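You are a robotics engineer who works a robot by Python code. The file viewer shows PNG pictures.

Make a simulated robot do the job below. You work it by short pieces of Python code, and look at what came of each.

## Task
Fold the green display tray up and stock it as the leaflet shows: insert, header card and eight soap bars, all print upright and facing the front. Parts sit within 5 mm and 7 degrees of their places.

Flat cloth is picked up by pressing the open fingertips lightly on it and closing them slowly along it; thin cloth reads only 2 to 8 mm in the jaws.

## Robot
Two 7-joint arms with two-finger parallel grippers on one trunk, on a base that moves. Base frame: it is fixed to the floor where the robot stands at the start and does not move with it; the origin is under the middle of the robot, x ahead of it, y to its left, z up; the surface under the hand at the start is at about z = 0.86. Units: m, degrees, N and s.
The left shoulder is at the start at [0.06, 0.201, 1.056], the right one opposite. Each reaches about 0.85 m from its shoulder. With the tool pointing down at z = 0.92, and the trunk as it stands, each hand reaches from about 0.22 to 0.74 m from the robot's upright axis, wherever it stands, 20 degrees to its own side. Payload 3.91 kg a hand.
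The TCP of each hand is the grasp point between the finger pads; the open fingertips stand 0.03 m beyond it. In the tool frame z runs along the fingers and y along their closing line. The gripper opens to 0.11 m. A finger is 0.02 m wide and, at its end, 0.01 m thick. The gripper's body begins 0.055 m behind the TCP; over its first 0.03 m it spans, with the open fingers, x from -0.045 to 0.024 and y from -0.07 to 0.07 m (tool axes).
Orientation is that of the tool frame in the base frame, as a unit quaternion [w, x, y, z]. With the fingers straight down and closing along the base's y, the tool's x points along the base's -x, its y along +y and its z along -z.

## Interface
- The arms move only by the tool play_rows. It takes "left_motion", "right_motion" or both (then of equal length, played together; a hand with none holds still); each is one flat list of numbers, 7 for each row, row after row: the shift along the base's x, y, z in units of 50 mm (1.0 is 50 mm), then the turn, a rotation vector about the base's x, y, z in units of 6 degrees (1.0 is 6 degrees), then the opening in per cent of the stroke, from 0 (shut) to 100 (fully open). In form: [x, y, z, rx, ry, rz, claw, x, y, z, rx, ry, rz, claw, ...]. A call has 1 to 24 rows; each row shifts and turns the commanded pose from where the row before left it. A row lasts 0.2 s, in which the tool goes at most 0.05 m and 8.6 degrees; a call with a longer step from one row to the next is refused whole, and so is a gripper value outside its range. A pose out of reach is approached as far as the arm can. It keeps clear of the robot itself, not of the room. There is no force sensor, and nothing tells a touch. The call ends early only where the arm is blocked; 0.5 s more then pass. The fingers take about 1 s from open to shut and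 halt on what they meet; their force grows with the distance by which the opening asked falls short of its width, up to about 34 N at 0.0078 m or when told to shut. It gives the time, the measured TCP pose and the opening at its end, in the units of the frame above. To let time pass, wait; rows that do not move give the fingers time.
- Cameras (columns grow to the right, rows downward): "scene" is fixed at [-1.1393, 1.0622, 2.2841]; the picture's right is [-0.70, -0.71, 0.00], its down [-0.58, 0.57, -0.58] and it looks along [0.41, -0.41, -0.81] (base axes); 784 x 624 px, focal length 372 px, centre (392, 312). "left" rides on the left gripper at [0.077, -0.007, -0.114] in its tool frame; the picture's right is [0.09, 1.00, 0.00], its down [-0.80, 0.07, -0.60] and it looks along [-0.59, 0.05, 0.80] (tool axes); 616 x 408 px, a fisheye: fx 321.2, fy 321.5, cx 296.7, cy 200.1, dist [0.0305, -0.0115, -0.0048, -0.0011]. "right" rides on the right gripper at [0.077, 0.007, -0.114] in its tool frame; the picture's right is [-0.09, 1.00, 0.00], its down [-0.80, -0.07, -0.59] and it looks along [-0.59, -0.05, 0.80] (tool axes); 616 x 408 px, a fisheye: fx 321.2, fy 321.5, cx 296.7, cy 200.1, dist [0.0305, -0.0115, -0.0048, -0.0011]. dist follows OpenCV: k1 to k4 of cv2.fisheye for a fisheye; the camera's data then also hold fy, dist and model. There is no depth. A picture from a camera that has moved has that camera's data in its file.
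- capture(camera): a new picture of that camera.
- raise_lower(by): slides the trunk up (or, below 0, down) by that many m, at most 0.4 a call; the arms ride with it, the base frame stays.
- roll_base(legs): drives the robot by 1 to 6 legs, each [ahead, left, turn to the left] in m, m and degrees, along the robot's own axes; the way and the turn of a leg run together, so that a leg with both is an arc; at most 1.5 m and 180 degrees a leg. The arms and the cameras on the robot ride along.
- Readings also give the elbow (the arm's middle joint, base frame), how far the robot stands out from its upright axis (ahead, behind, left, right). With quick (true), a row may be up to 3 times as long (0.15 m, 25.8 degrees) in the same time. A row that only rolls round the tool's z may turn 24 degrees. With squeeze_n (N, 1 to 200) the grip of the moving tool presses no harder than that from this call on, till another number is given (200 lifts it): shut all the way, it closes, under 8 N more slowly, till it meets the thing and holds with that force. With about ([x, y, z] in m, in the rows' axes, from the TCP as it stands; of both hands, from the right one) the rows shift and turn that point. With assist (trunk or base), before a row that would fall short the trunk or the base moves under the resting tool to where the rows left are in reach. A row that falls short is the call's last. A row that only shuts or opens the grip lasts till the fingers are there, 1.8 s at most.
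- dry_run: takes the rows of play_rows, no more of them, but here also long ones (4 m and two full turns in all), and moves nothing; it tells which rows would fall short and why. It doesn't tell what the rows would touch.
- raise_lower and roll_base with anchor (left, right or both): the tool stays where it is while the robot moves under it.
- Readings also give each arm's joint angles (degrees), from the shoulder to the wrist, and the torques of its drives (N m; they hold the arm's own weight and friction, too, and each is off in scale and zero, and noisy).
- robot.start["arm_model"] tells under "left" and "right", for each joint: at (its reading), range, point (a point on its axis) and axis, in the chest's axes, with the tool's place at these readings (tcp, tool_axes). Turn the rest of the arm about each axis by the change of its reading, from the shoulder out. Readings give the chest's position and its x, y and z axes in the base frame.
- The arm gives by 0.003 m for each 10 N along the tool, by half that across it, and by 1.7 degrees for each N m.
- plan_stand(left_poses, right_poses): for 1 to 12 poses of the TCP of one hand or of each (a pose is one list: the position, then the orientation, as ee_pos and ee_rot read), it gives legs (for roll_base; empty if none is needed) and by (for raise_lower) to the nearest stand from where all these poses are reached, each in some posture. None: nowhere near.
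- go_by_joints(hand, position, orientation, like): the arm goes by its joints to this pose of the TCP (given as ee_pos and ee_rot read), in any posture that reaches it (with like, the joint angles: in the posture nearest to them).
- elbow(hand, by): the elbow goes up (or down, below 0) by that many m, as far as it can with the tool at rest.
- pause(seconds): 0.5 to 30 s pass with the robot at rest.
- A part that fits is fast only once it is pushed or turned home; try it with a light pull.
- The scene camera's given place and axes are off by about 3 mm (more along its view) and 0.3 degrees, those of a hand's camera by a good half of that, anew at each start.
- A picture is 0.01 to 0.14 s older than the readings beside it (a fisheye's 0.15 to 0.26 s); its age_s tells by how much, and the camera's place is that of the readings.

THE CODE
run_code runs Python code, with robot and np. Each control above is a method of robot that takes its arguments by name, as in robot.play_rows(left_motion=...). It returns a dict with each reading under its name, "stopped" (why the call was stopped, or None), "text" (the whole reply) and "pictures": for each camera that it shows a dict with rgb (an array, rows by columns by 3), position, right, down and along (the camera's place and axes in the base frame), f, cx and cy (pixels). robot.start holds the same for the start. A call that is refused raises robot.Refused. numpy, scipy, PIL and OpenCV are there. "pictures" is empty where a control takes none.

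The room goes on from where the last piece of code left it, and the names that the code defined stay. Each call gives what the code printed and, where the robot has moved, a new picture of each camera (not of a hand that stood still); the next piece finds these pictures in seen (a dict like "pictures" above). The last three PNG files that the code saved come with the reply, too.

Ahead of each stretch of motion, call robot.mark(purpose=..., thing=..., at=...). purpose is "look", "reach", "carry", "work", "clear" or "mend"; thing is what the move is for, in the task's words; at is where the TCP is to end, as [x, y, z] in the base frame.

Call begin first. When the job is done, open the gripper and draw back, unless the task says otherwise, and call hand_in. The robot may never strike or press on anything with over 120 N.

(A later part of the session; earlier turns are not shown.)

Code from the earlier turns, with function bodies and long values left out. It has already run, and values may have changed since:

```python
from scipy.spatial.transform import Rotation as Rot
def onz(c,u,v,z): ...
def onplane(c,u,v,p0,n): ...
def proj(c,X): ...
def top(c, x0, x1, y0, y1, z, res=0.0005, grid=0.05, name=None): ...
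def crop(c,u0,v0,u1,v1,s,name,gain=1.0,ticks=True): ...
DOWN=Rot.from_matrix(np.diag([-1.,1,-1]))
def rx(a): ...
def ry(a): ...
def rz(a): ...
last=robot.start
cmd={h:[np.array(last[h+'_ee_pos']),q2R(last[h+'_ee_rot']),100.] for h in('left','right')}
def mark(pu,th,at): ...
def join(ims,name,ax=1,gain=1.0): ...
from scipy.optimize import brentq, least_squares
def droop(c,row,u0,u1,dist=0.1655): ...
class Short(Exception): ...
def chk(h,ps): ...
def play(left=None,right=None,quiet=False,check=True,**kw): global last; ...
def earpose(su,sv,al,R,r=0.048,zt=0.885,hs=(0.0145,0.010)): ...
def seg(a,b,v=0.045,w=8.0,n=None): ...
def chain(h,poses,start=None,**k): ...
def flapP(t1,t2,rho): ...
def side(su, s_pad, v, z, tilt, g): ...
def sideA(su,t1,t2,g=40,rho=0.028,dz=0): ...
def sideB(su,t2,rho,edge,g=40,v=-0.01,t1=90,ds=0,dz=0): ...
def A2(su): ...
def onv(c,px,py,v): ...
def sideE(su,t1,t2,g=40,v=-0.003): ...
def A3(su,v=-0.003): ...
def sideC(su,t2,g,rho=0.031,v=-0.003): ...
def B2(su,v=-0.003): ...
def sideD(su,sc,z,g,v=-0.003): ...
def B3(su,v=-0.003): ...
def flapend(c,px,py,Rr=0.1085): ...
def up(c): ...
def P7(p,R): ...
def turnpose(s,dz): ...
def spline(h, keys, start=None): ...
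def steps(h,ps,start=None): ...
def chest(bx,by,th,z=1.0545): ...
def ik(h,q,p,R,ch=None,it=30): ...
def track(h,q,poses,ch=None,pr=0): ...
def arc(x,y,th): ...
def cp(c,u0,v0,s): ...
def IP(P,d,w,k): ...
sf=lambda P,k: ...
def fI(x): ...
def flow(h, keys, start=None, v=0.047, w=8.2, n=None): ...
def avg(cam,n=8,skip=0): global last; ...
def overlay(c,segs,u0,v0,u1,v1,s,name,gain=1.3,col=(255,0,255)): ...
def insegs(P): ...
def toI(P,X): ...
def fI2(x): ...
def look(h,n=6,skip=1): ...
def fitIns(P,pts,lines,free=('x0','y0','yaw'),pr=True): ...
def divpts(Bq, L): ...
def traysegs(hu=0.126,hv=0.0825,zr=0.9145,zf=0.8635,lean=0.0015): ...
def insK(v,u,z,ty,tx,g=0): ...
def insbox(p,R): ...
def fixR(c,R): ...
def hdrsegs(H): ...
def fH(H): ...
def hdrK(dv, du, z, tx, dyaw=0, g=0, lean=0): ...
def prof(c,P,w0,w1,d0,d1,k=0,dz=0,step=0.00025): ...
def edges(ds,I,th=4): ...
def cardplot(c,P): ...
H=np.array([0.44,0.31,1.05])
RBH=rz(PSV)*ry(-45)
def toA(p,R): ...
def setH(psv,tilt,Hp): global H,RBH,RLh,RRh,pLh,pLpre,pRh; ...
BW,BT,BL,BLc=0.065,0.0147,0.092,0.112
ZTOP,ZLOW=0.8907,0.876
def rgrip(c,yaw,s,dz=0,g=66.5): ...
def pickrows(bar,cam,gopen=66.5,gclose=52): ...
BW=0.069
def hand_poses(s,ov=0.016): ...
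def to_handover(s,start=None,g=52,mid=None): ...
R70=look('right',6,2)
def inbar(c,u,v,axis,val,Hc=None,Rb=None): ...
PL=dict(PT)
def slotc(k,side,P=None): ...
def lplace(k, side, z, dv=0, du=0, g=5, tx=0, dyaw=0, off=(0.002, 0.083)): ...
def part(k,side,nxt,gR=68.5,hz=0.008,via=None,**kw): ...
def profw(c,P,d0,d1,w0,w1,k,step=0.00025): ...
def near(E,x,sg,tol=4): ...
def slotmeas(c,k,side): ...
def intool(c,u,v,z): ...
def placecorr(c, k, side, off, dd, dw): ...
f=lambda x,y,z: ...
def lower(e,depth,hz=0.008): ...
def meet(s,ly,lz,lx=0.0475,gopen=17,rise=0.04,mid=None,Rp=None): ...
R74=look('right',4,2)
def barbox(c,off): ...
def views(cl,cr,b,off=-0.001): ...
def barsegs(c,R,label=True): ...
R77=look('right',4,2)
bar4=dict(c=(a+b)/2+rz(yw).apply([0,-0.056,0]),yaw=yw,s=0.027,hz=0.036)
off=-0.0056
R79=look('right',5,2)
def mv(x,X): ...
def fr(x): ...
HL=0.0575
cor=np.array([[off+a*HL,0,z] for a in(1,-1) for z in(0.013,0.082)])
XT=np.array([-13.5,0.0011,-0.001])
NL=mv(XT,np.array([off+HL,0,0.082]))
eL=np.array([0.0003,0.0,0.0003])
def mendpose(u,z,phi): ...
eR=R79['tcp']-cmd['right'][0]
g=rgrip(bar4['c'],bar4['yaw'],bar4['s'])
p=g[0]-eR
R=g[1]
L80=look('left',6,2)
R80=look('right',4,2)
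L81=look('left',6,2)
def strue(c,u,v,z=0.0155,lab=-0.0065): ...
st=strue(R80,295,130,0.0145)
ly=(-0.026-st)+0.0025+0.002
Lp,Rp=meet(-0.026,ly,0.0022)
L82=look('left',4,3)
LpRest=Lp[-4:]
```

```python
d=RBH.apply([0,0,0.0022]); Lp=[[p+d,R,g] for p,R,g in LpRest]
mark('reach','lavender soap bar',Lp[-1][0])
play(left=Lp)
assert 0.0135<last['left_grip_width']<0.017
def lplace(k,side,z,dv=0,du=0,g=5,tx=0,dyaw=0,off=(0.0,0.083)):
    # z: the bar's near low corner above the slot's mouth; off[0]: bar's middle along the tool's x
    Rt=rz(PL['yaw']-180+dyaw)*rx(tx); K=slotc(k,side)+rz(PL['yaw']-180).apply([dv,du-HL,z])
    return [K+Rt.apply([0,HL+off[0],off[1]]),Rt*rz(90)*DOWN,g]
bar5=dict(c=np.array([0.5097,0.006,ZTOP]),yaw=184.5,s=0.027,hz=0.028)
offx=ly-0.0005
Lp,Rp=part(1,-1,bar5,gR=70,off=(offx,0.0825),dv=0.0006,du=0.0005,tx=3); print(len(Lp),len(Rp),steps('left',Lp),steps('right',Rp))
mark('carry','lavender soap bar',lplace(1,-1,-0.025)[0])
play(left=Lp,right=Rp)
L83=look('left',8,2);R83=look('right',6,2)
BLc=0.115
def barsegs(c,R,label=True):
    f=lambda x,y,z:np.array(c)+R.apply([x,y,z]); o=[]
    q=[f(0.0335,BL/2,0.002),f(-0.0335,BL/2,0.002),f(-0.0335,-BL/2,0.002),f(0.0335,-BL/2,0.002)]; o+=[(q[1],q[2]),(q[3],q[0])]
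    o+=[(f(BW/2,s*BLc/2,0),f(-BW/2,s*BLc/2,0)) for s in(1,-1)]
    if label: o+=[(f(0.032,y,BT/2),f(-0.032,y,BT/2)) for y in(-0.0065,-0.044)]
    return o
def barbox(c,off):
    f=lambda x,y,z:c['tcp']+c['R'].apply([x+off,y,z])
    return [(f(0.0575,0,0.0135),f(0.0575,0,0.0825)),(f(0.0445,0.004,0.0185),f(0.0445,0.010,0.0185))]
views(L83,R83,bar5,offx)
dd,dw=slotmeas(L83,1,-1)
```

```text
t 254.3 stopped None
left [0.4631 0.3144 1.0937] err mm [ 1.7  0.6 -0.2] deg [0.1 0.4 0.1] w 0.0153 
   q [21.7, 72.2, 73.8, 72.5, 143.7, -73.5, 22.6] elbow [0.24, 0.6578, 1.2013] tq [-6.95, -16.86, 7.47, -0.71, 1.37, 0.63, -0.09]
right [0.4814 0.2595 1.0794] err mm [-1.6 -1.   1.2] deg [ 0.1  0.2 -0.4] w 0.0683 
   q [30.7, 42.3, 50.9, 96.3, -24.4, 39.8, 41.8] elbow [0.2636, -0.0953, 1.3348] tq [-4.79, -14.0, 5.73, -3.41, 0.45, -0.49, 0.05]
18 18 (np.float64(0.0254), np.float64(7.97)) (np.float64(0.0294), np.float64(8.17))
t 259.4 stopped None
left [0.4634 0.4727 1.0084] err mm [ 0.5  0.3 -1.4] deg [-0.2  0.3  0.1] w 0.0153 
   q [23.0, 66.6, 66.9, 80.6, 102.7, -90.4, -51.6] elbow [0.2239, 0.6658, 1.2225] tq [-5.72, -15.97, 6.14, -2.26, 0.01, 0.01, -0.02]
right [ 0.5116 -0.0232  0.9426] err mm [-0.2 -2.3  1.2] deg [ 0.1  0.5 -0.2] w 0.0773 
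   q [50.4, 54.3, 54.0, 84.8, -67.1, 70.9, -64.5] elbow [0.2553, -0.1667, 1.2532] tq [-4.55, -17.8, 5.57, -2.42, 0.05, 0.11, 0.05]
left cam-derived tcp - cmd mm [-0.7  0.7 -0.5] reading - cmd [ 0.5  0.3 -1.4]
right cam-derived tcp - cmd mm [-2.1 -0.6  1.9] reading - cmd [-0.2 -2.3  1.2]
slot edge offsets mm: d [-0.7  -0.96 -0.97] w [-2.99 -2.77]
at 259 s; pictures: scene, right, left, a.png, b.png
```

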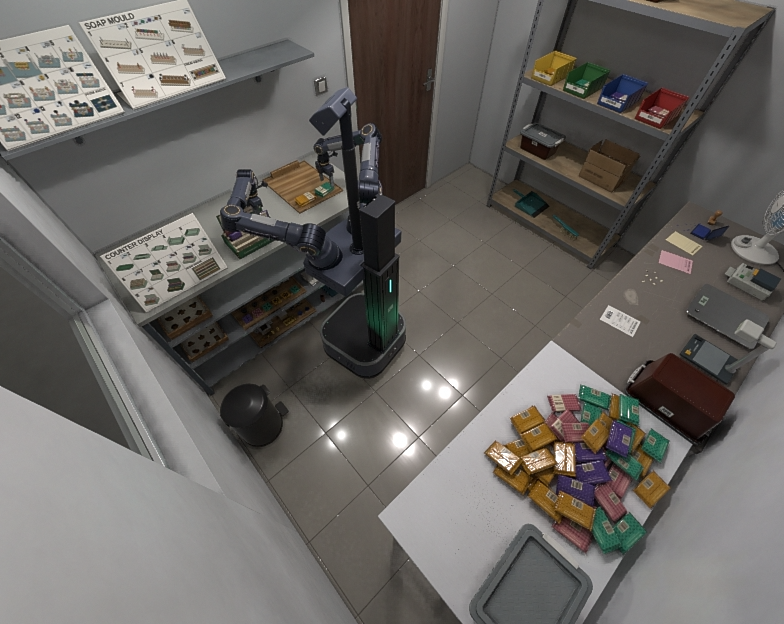

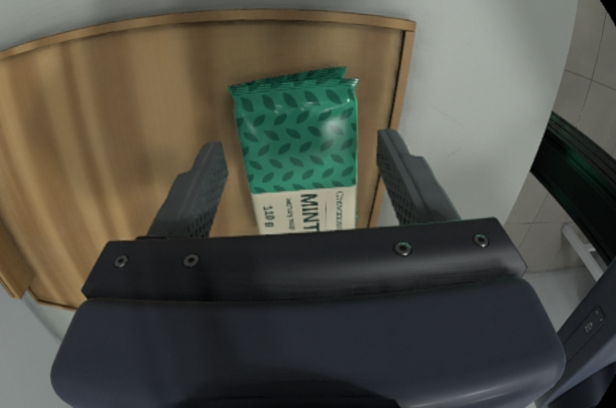

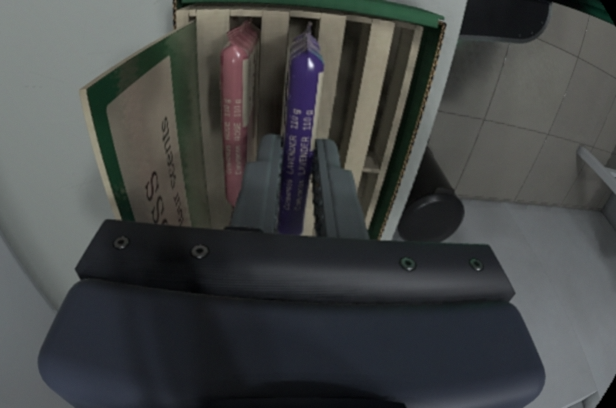

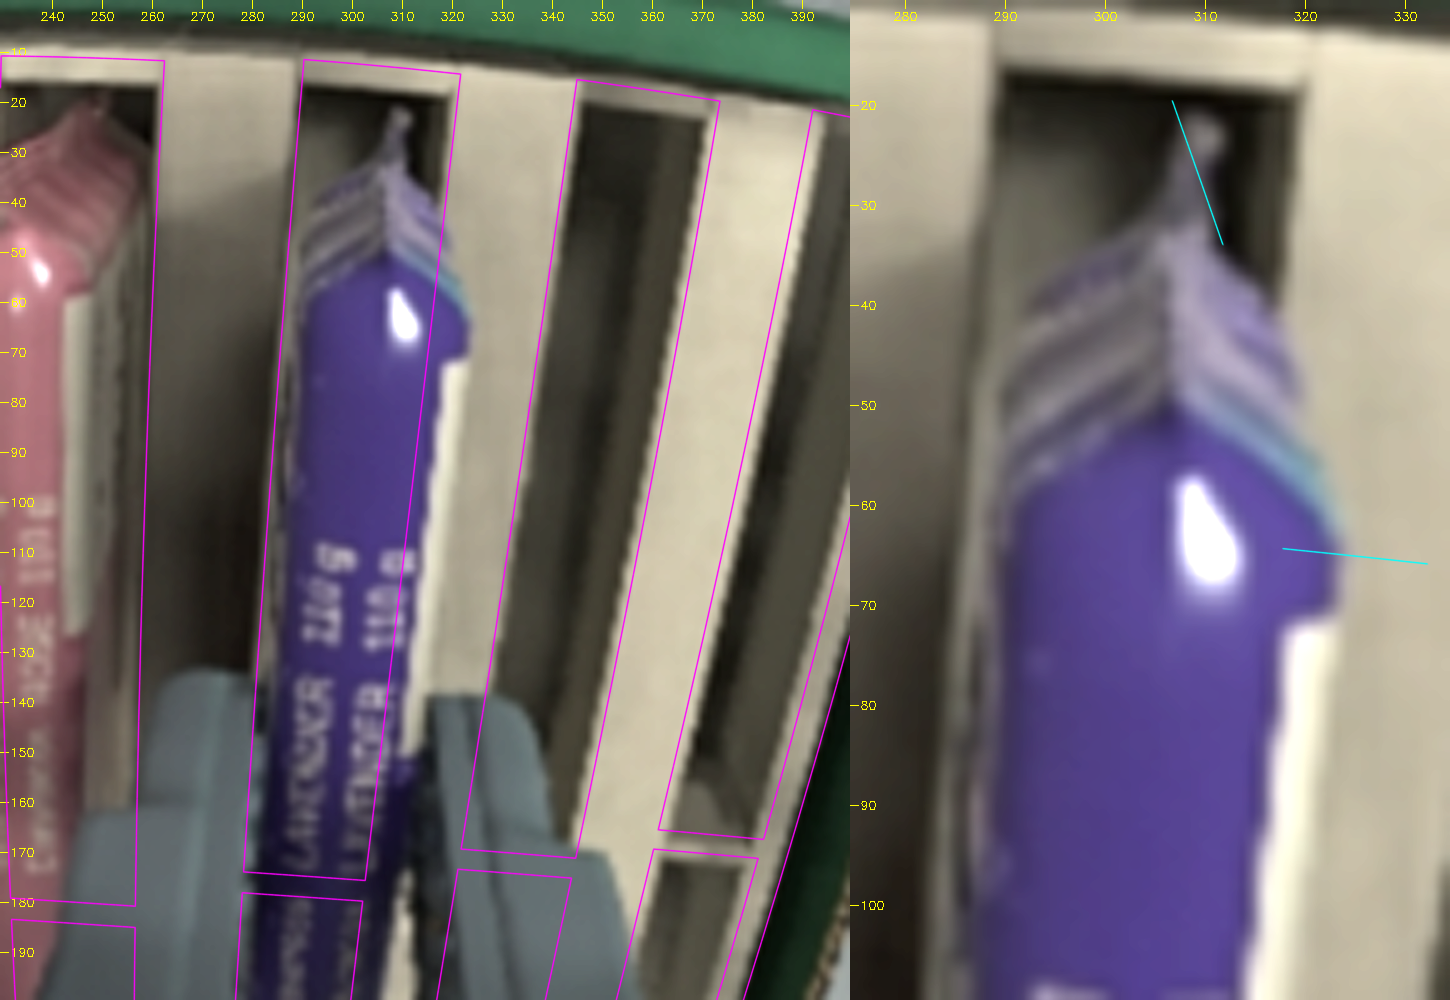

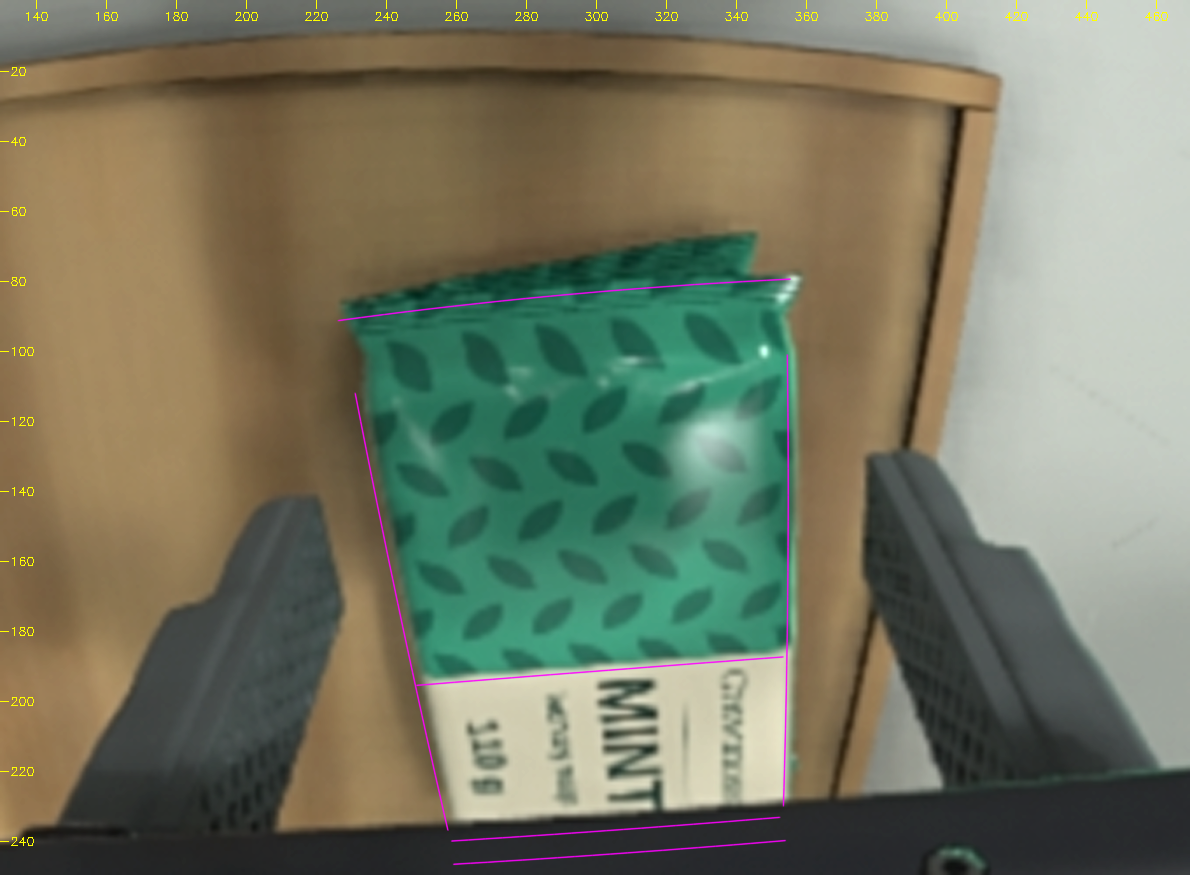

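```python
def enter(c,k,side,uv,dd,dw,depth=0.025,tilt=3,zb=0.0825):
    ev,eu=rz(PL['yaw']-180).apply([1,0,0]),rz(PL['yaw']-180).apply([0,1,0])
    kt=intool(c,*uv,zb); kt[1]=0; K=c['tcp']+c['R'].apply(kt)
    E=slotc(k,side)+rz(PL['yaw']).apply([dd,dw,0])-0.05985*eu
    gap=(K-E)@eu; xe=(E-K)@ev; h=K[2]-E[2]
    print('corner in tool',np.round(kt,4),'gap mm %.1f  x correction mm %.1f  height mm %.1f'%(gap*1e3,xe*1e3,h*1e3))
    p,R,g=cmd['left']; K0=p+R.apply(kt); o=[]
    for gp,z,t in((0.0032,h-0.003,tilt),(0.0032,-0.001,tilt),(0.0024,-0.004,tilt-0.5),(0.0022,-0.008,1),(0.0022,-0.016,0),(0.0022,-depth,0)):
        Rn=Rot.from_rotvec(ev*np.radians(t-tilt))*R
        o.append([K0+(gp-gap)*eu+xe*ev+[0,0,z-h]-Rn.apply(kt),Rn,g])
    return o
Lp=enter(L83,1,-1,(309.5,20.5),dd,dw)
bar5.update(c=np.array([0.5087,0.0052,ZTOP]),yaw=184.5)
Rp=pickrows(bar5,R83,gopen=70); Rp=[Rp[0]]*2+Rp+[Rp[-1]]*0
Rp=[Rp[0]]+Rp
mark('carry','lavender soap bar',Lp[-1][0])
play(left=Lp,right=Rp)
L84=look('left',3,2);R84=look('right',3,2)
join([crop(L84,170,0,420,250,2.4,'t.png',gain=1.6),overlay(R84,barsegs(bar5['c'],rz(bar5['yaw'])),170,0,420,250,2.4,'t.png',gain=1.3)],'a.png')
```

```text
corner in tool [0.0611 0.     0.0825] gap mm 0.8  x correction mm 1.4  height mm 7.7
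t 262.3 stopped None
left [0.4662 0.4745 0.9826] err mm [ 1.7 -3.7  8.6] deg [-0.2  0.  -0.2] w 0.0153 
   q [25.7, 69.6, 67.2, 80.6, 101.6, -87.2, -53.1] elbow [0.2224, 0.6768, 1.2049] tq [-1.24, -9.65, -0.35, -1.16, -0.82, 0.03, -0.05]
right [ 0.5115 -0.0226  0.9138] err mm [-1.4 -1.5  0.4] deg [ 0.1  0.5 -0.2] w 0.0681 
   q [50.3, 57.8, 52.7, 84.2, -70.0, 69.0, -63.6] elbow [0.2608, -0.1699, 1.2324] tq [-4.8, -18.43, 5.85, -1.96, 0.05, 0.09, 0.08]
left cam-derived tcp - cmd mm [ 0.6 -1.5 10. ] reading - cmd [ 1.7 -3.7  8.6]
right cam-derived tcp - cmd mm [-1.8 -0.5  1.7] reading - cmd [-1.4 -1.5  0.4]
at 262 s; pictures: scene, right, left, t.png, a.png
```

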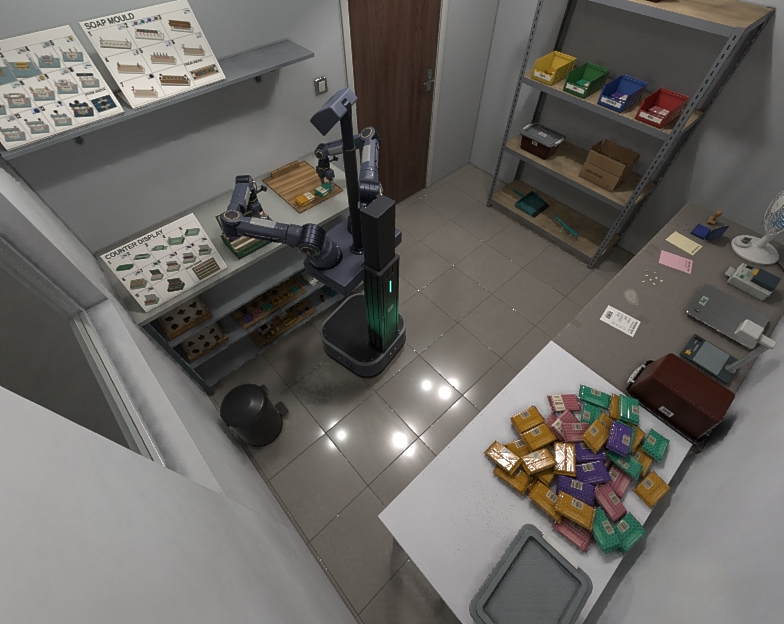

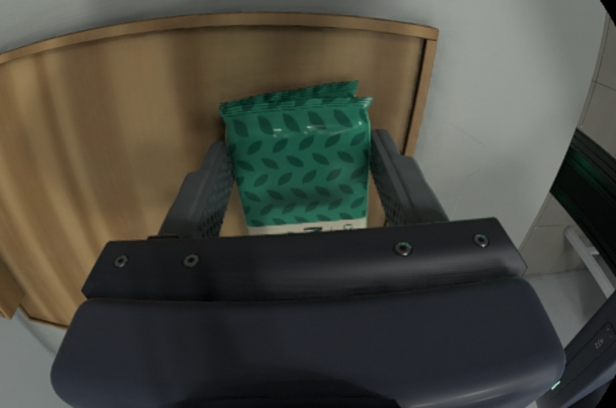

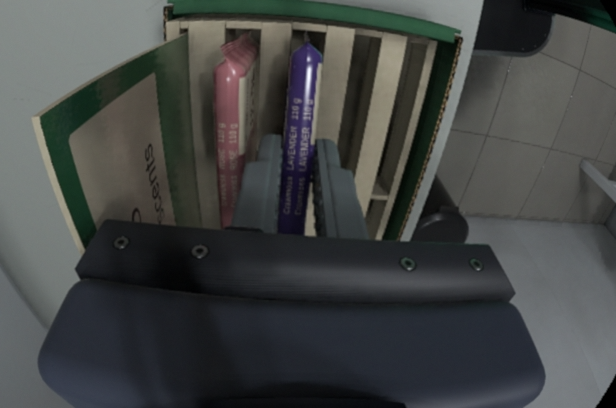

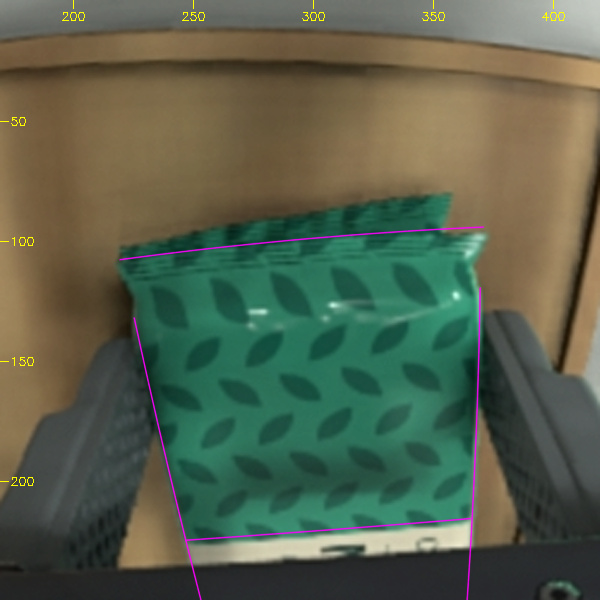

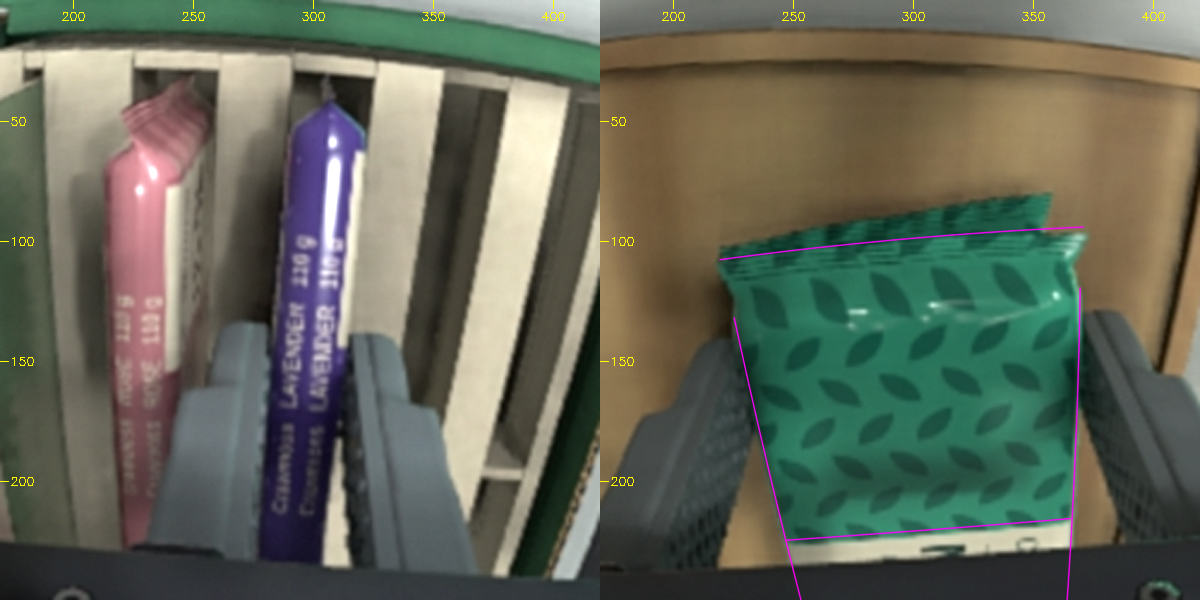

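```python
L84=look('left',10,0)
join([crop(L83,270,10,335,240,6.5,'t.png',gain=2.2),crop(L84,270,10,335,240,6.5,'t.png',gain=2.2)],'a.png')
dd,dw=slotmeas(L84,1,-1)
crop(L82,280,0,335,210,7,'b.png',gain=1.7)
```

```text
left cam-derived tcp - cmd mm [ 0.6 -1.5 10. ] reading - cmd [ 1.7 -3.7  8.6]
slot edge offsets mm: d [-1.2  -1.7  -1.77] w [ 0.66 -0.26]
at 262 s; pictures: t.png, a.png, b.png
```

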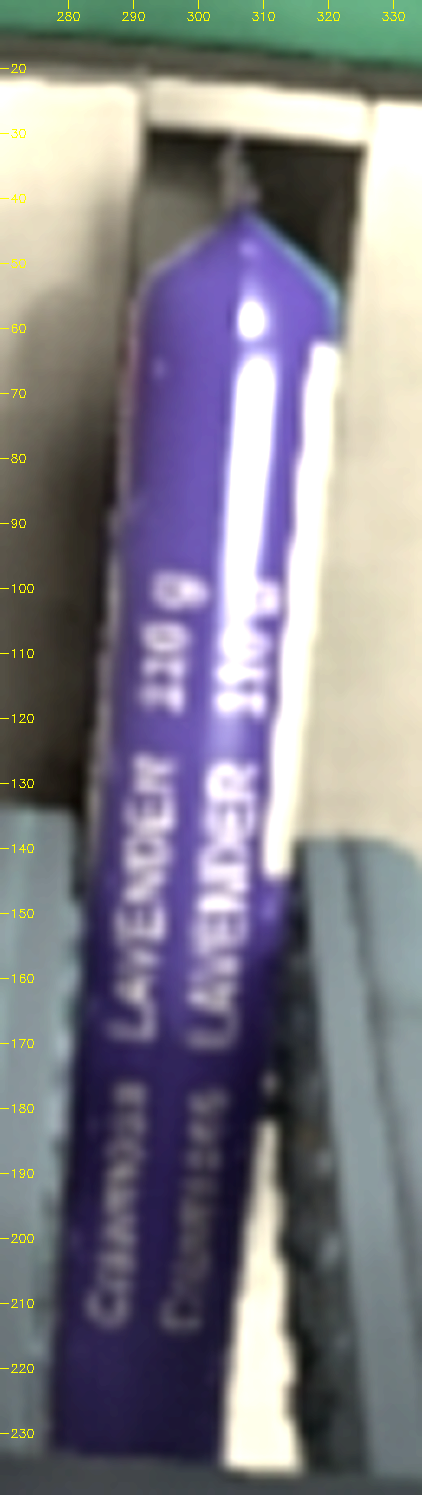

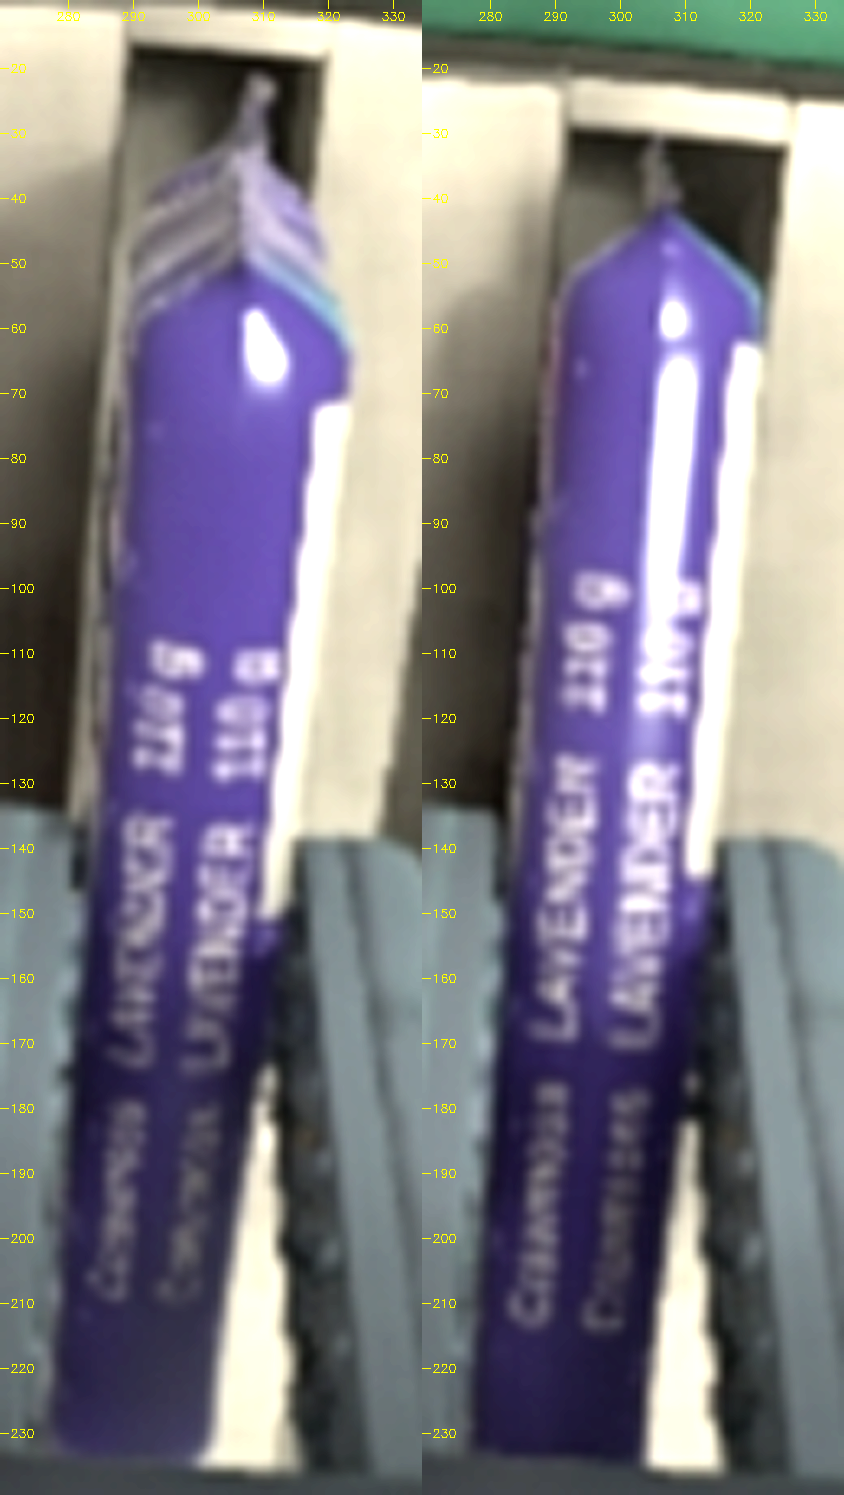

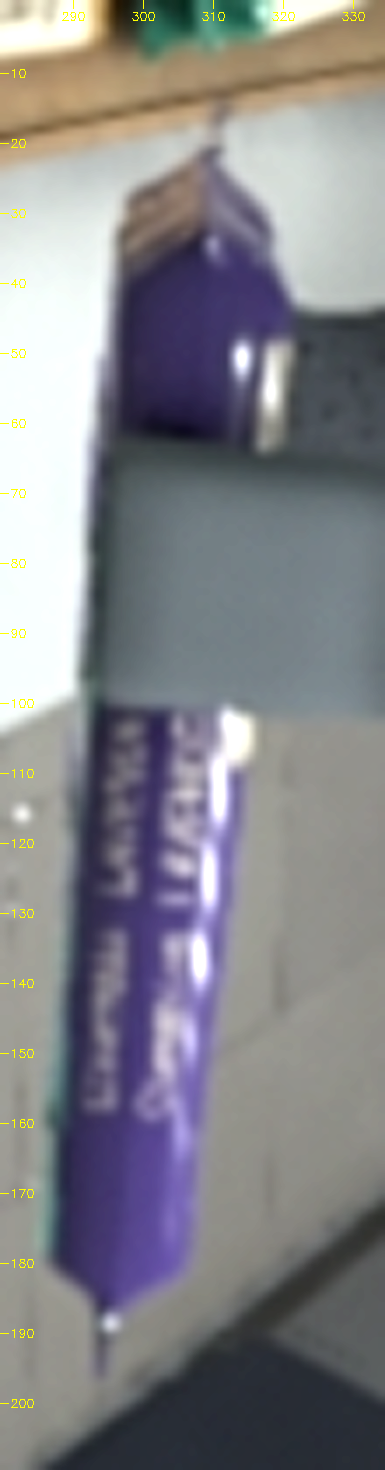

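```python
def fitturn(c0,M):
    X0=np.array([intool(c0,*a,z) for a,b,z in M])
    def fr(x): return np.r_[proj(c0,c0['tcp']+c0['R'].apply(mv(x,X0)))[:,1]-[b[1] for a,b,z in M],x[1]*100,x[2]*100]
    s=least_squares(fr,[-10,0,0]); print(s.x,np.round(s.fun,1)); return s.x
M=[((307,50),(307,41.5),0.0155),((320,71.7),(319,62.5),0.018),((297,108),(297,97.5),0.0135),((293,128.7),(294,119),0.0135),((292,134.7),(293,125.5),0.0135),((311,150.7),(312,144.5),0.018),((289,173.8),(290,169.5),0.0135),((289,179),(289,176),0.0135),((286,209.7),(286,214),0.0135)]
XT=fitturn(L83,M)
print('length',inbar(L82,311,14,0,-0.0345),inbar(L82,294,196.5,0,0.0345),inbar(L82,309,21,0,0.0345),'label',inbar(L82,319,48,0,0.03),inbar(L82,313,108,0,0.03))
# in-plane angle of each bar in the left jaws, from the top edge's print (label edges, C) and low corner
cor=np.array([[0.0585,0,0.0135],[0.061,0,0.0825],[0.0585-0.116,0,0.0175],[0.061-0.116,0,0.0865]])
W9=L84['tcp']+L84['R'].apply(mv(XT,cor))
for X in W9: print(np.round([-(toI(PL,X)[1]-toI(PL,slotc(1,-1))[1]-dw),X[2]-slotc(1,-1)[2]],4))
```

```text
[-15.0235   0.002   -0.0035] [-0.6  0.8 -0.7 -0.2 -0.2  1.6  0.2 -0.1 -0.8  0.2 -0.3]
length [-0.0345 -0.0593  0.0069] [0.0345 0.0545 0.0052] [ 0.0345 -0.0596  0.0028] label [ 0.03   -0.0447  0.0101] [ 0.03   -0.0083  0.0109]
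[-0.0564  0.0424]
[-0.0412 -0.0249]
[0.0567 0.0683]
[0.072 0.001]
at 262 s; pictures: none, as the robot has not moved
```

```python
NL=mv(XT,cor[1]); TH=13.0
def mendpose(u,z,phi,k=1,side=-1):
    R=rz(PL['yaw']-180)*rx(phi)*rz(90)*DOWN*ry(TH)
    return [slotc(k,side)+rz(PL['yaw']-180).apply([0.0008,u,z])-R.apply(NL),R,5]
print('now',mendpose(-0.041,-0.025,13)[0],cmd['left'][0],np.degrees((mendpose(0,0,13)[1]*cmd['left'][1].inv()).magnitude()))
Lp=[mendpose(-0.042,-0.024,13),mendpose(-0.046,-0.018,11.5),mendpose(-0.053,-0.012,8),mendpose(-0.058,-0.007,5),mendpose(-0.058,-0.007,5)]
mark('mend','lavender soap bar',Lp[-1][0])
play(left=Lp)
L85=look('left',6,2)
overlay(L85,insegs(PL)+[(L85['tcp']+L85['R'].apply(mv(XT,cor[0])),L85['tcp']+L85['R'].apply(mv(XT,cor[1])))],200,0,420,250,4,'a.png',gain=1.6)
dd,dw=slotmeas(L85,1,-1)
for X in L85['tcp']+L85['R'].apply(mv(XT,cor)): print(np.round([-(toI(PL,X)[1]-toI(PL,slotc(1,-1))[1]-dw),X[2]-slotc(1,-1)[2],toI(PL,X)[0]-toI(PL,slotc(1,-1))[0]-dd],4))
S85=avg('scene',10); crop(S85,205,180,285,265,11,'b.png',gain=1.4)
```

```text
now [0.4633 0.4768 0.984 ] [0.4645 0.4782 0.974 ] 1.3141330088135521e-14
t 263.6 stopped None
left [0.4632 0.4721 0.9944] err mm [ 0.1 -0.2 -0.4] deg [ 0.4 -0.2 -0.1] w 0.0153 
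   q [28.7, 69.6, 70.9, 80.6, 106.1, -85.8, -55.5] elbow [0.2138, 0.6887, 1.1996] tq [-6.46, -15.87, 6.9, -0.8, 0.7, 0.47, -0.04]
right [ 0.5119 -0.0226  0.9136] err mm [-1.  -1.5  0.2] deg [ 0.1  0.5 -0.2] w 0.0681 
   q [50.5, 57.6, 52.8, 84.4, -70.0, 68.9, -63.6] elbow [0.2603, -0.1736, 1.2345] tq [-4.48, -17.97, 5.78, -2.05, 0.03, 0.02, 0.03]
left cam-derived tcp - cmd mm [ 0.3  0.9 -0. ] reading - cmd [ 0.1 -0.2 -0.4]
slot edge offsets mm: d [-0.97 -1.48 -1.46] w [-3.93 -4.  ]
[-0.0669  0.0613  0.0003]
[-0.0605 -0.0074  0.0001]
[0.0486 0.0723 0.0001]
[ 0.055   0.0036 -0.0001]
at 264 s; pictures: scene, left, a.png, b.png
```

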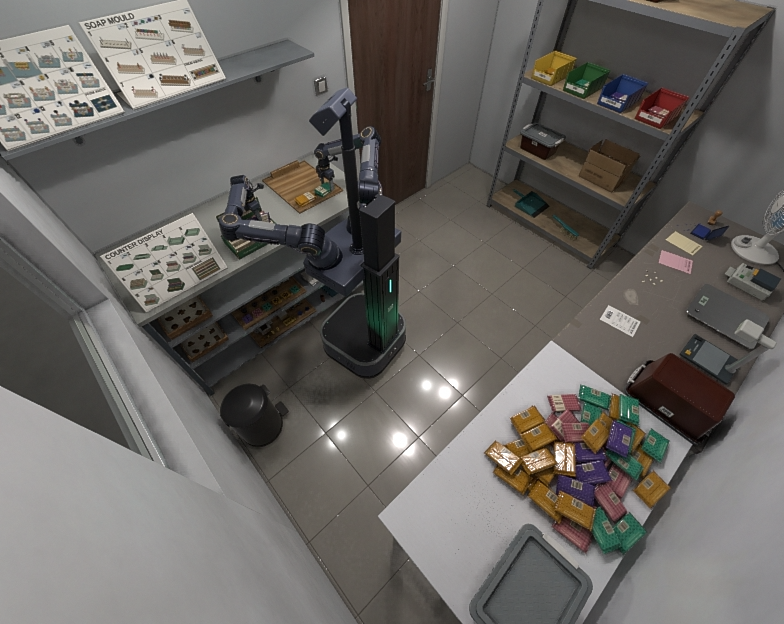

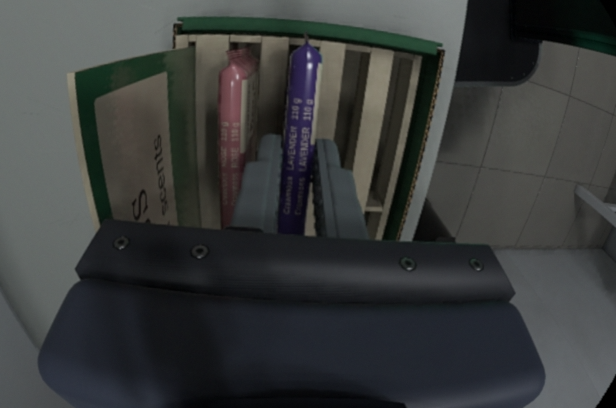

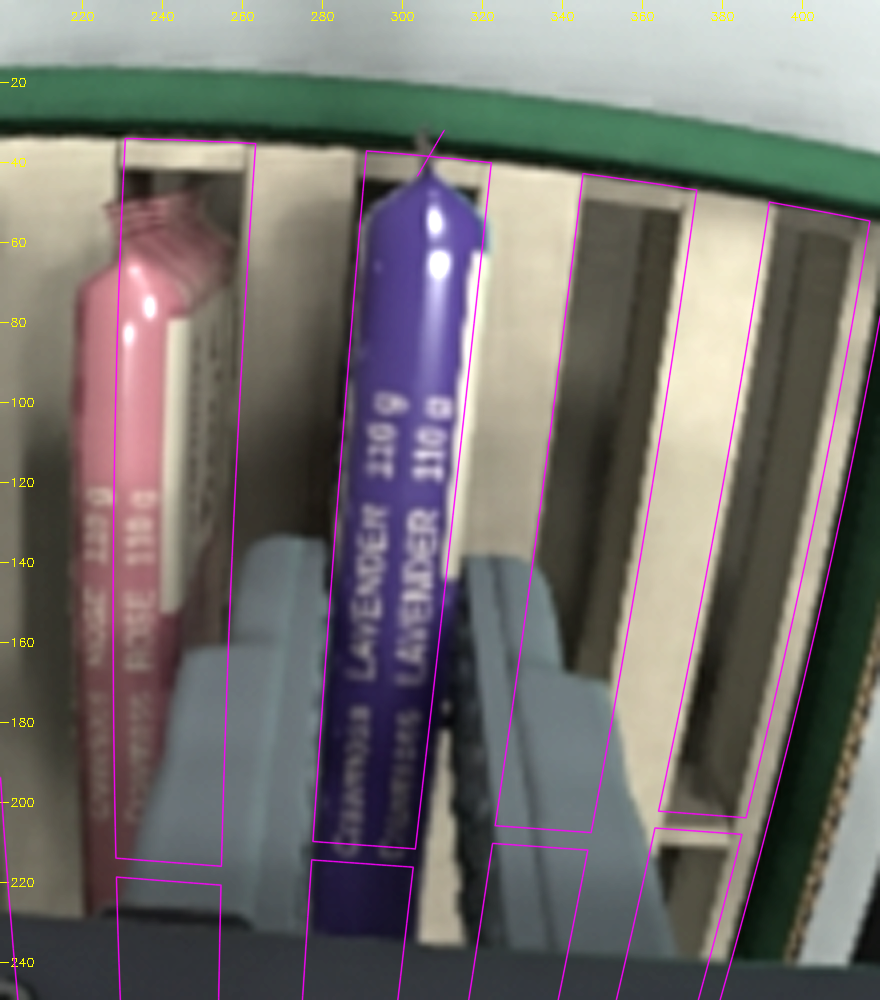

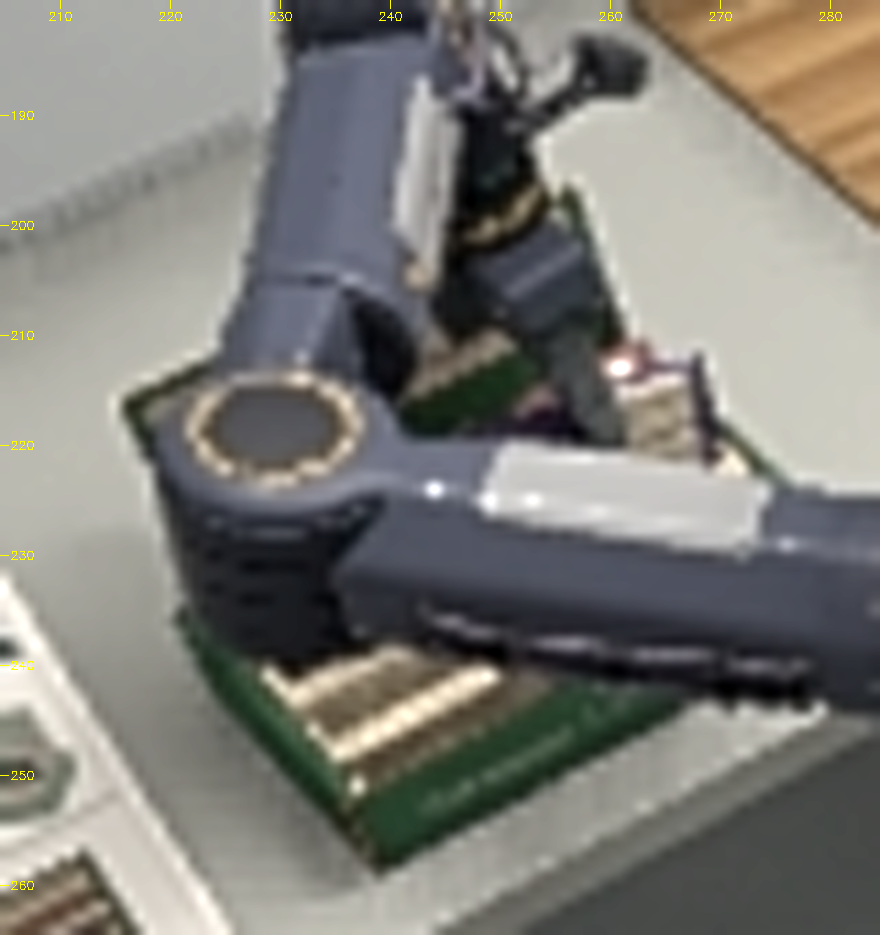

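```python
Lp=[mendpose(-0.058,-0.009,4),mendpose(-0.058,-0.011,2),mendpose(-0.0575,-0.015,0.5),mendpose(-0.0565,-0.019,0),mendpose(-0.0555,-0.024,0)]
play(left=Lp)
L86=look('left',6,2)
overlay(L86,[(L86['tcp']+L86['R'].apply(mv(XT,cor[0])),L86['tcp']+L86['R'].apply(mv(XT,cor[1])))],200,0,420,250,4,'a.png',gain=1.6)
PL['y0']+=0.003; PL['x0']+=0.001
slotmeas(L86,1,-1)
st=strue(R84,300,221,0.0155); print('mint s',st)
a=onz(R84,220,102,ZLOW);b=onz(R84,357,79.5,ZLOW); print(a,b,np.degrees(np.arctan2(*((b-a)[[1,0]]))))
```

```text
t 265.7 stopped None
left [0.4639 0.4814 0.9732] err mm [ 0.4 -0.6  0.8] deg [-0.2  0.  -0.2] w 0.0153 
   q [32.8, 72.3, 71.8, 80.0, 107.5, -82.8, -59.6] elbow [0.2043, 0.704, 1.175] tq [-5.01, -16.29, 6.15, -1.73, -0.08, -0.16, -0.03]
right [ 0.5121 -0.0225  0.9132] err mm [-0.8 -1.4 -0.2] deg [ 0.1  0.5 -0.2] w 0.0681 
   q [50.4, 57.7, 52.7, 84.3, -70.0, 68.9, -63.5] elbow [0.2635, -0.169, 1.2335] tq [-4.71, -18.1, 5.83, -2.12, 0.04, 0.08, 0.04]
left cam-derived tcp - cmd mm [-0.7  0.4  0.3] reading - cmd [ 0.4 -0.6  0.8]
slot edge offsets mm: d [-0.2  -0.73 -0.52] w [-0.69 -0.71]
mint s 0.025826095307936524
[ 0.5505 -0.0471  0.876 ] [ 0.4827 -0.0574  0.876 ] -171.35675412467884
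at 266 s; pictures: scene, left, a.png
```

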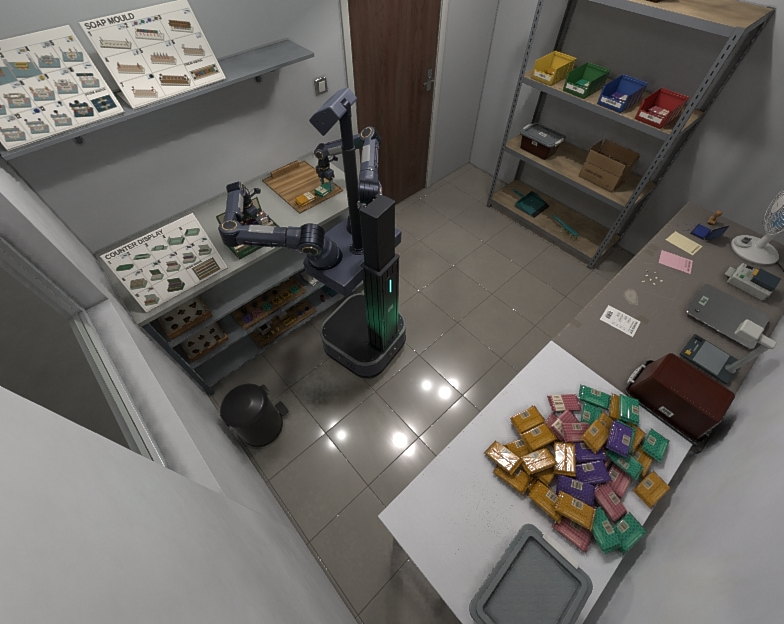

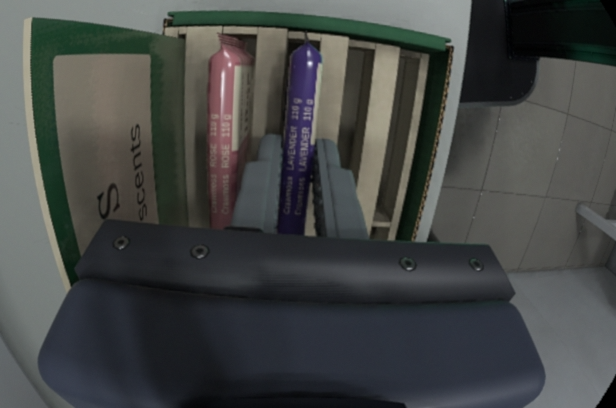

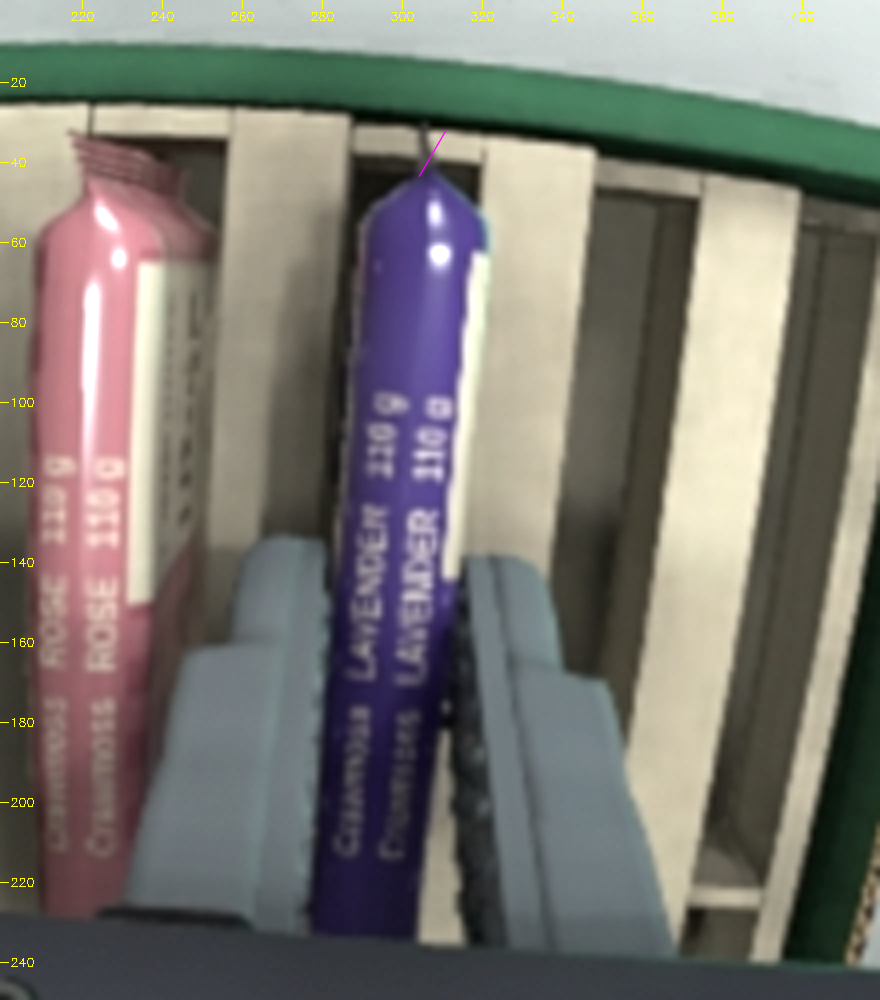

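```python
PL['y0']+=0.0007; PL['x0']+=0.0004
ly=-0.0035; offx=ly-(0.027-st)-0.0005
Lp,Rp=meet(0.027,ly,0.0025)
mark('carry','mint soap bar',Rp[-1][0])
play(left=Lp,right=Rp)
L87=look('left',3,3);R87=look('right',6,2)
crop(R87,240,0,520,160,4.2,'a.png',gain=1.3)
top(R87,0.43,0.60,-0.09,0.23,0.8834,0.0004,0.02,'b.png')
```

```text
21 16 (np.float64(0.0427), np.float64(7.54)) (np.float64(0.0278), np.float64(7.84))
t 270.8 stopped None
left [0.4682 0.3132 1.0937] err mm [-1.3 -0.4  1.3] deg [0.  0.2 0. ] w 0.0153 
   q [20.7, 71.9, 72.7, 70.7, 144.8, -73.6, 21.4] elbow [0.2455, 0.653, 1.1968] tq [-3.64, -15.75, 5.44, -2.28, 0.33, 0.0, -0.12]
right [0.4302 0.2707 1.0792] err mm [-0.6  1.   1. ] deg [ 0.   0.2 -0.2] w 0.0681 
   q [32.1, 37.4, 52.9, 107.0, -25.2, 33.7, 46.9] elbow [0.2422, -0.1001, 1.3561] tq [-3.64, -14.79, 4.77, -4.42, 0.15, -0.35, 0.03]
left cam-derived tcp - cmd mm [0.5 1.7 1. ] reading - cmd [-1.3 -0.4  1.3]
right cam-derived tcp - cmd mm [-1.6  1.   1.5] reading - cmd [-0.6  1.   1. ]
at 271 s; pictures: scene, right, left, a.png, b.png
```

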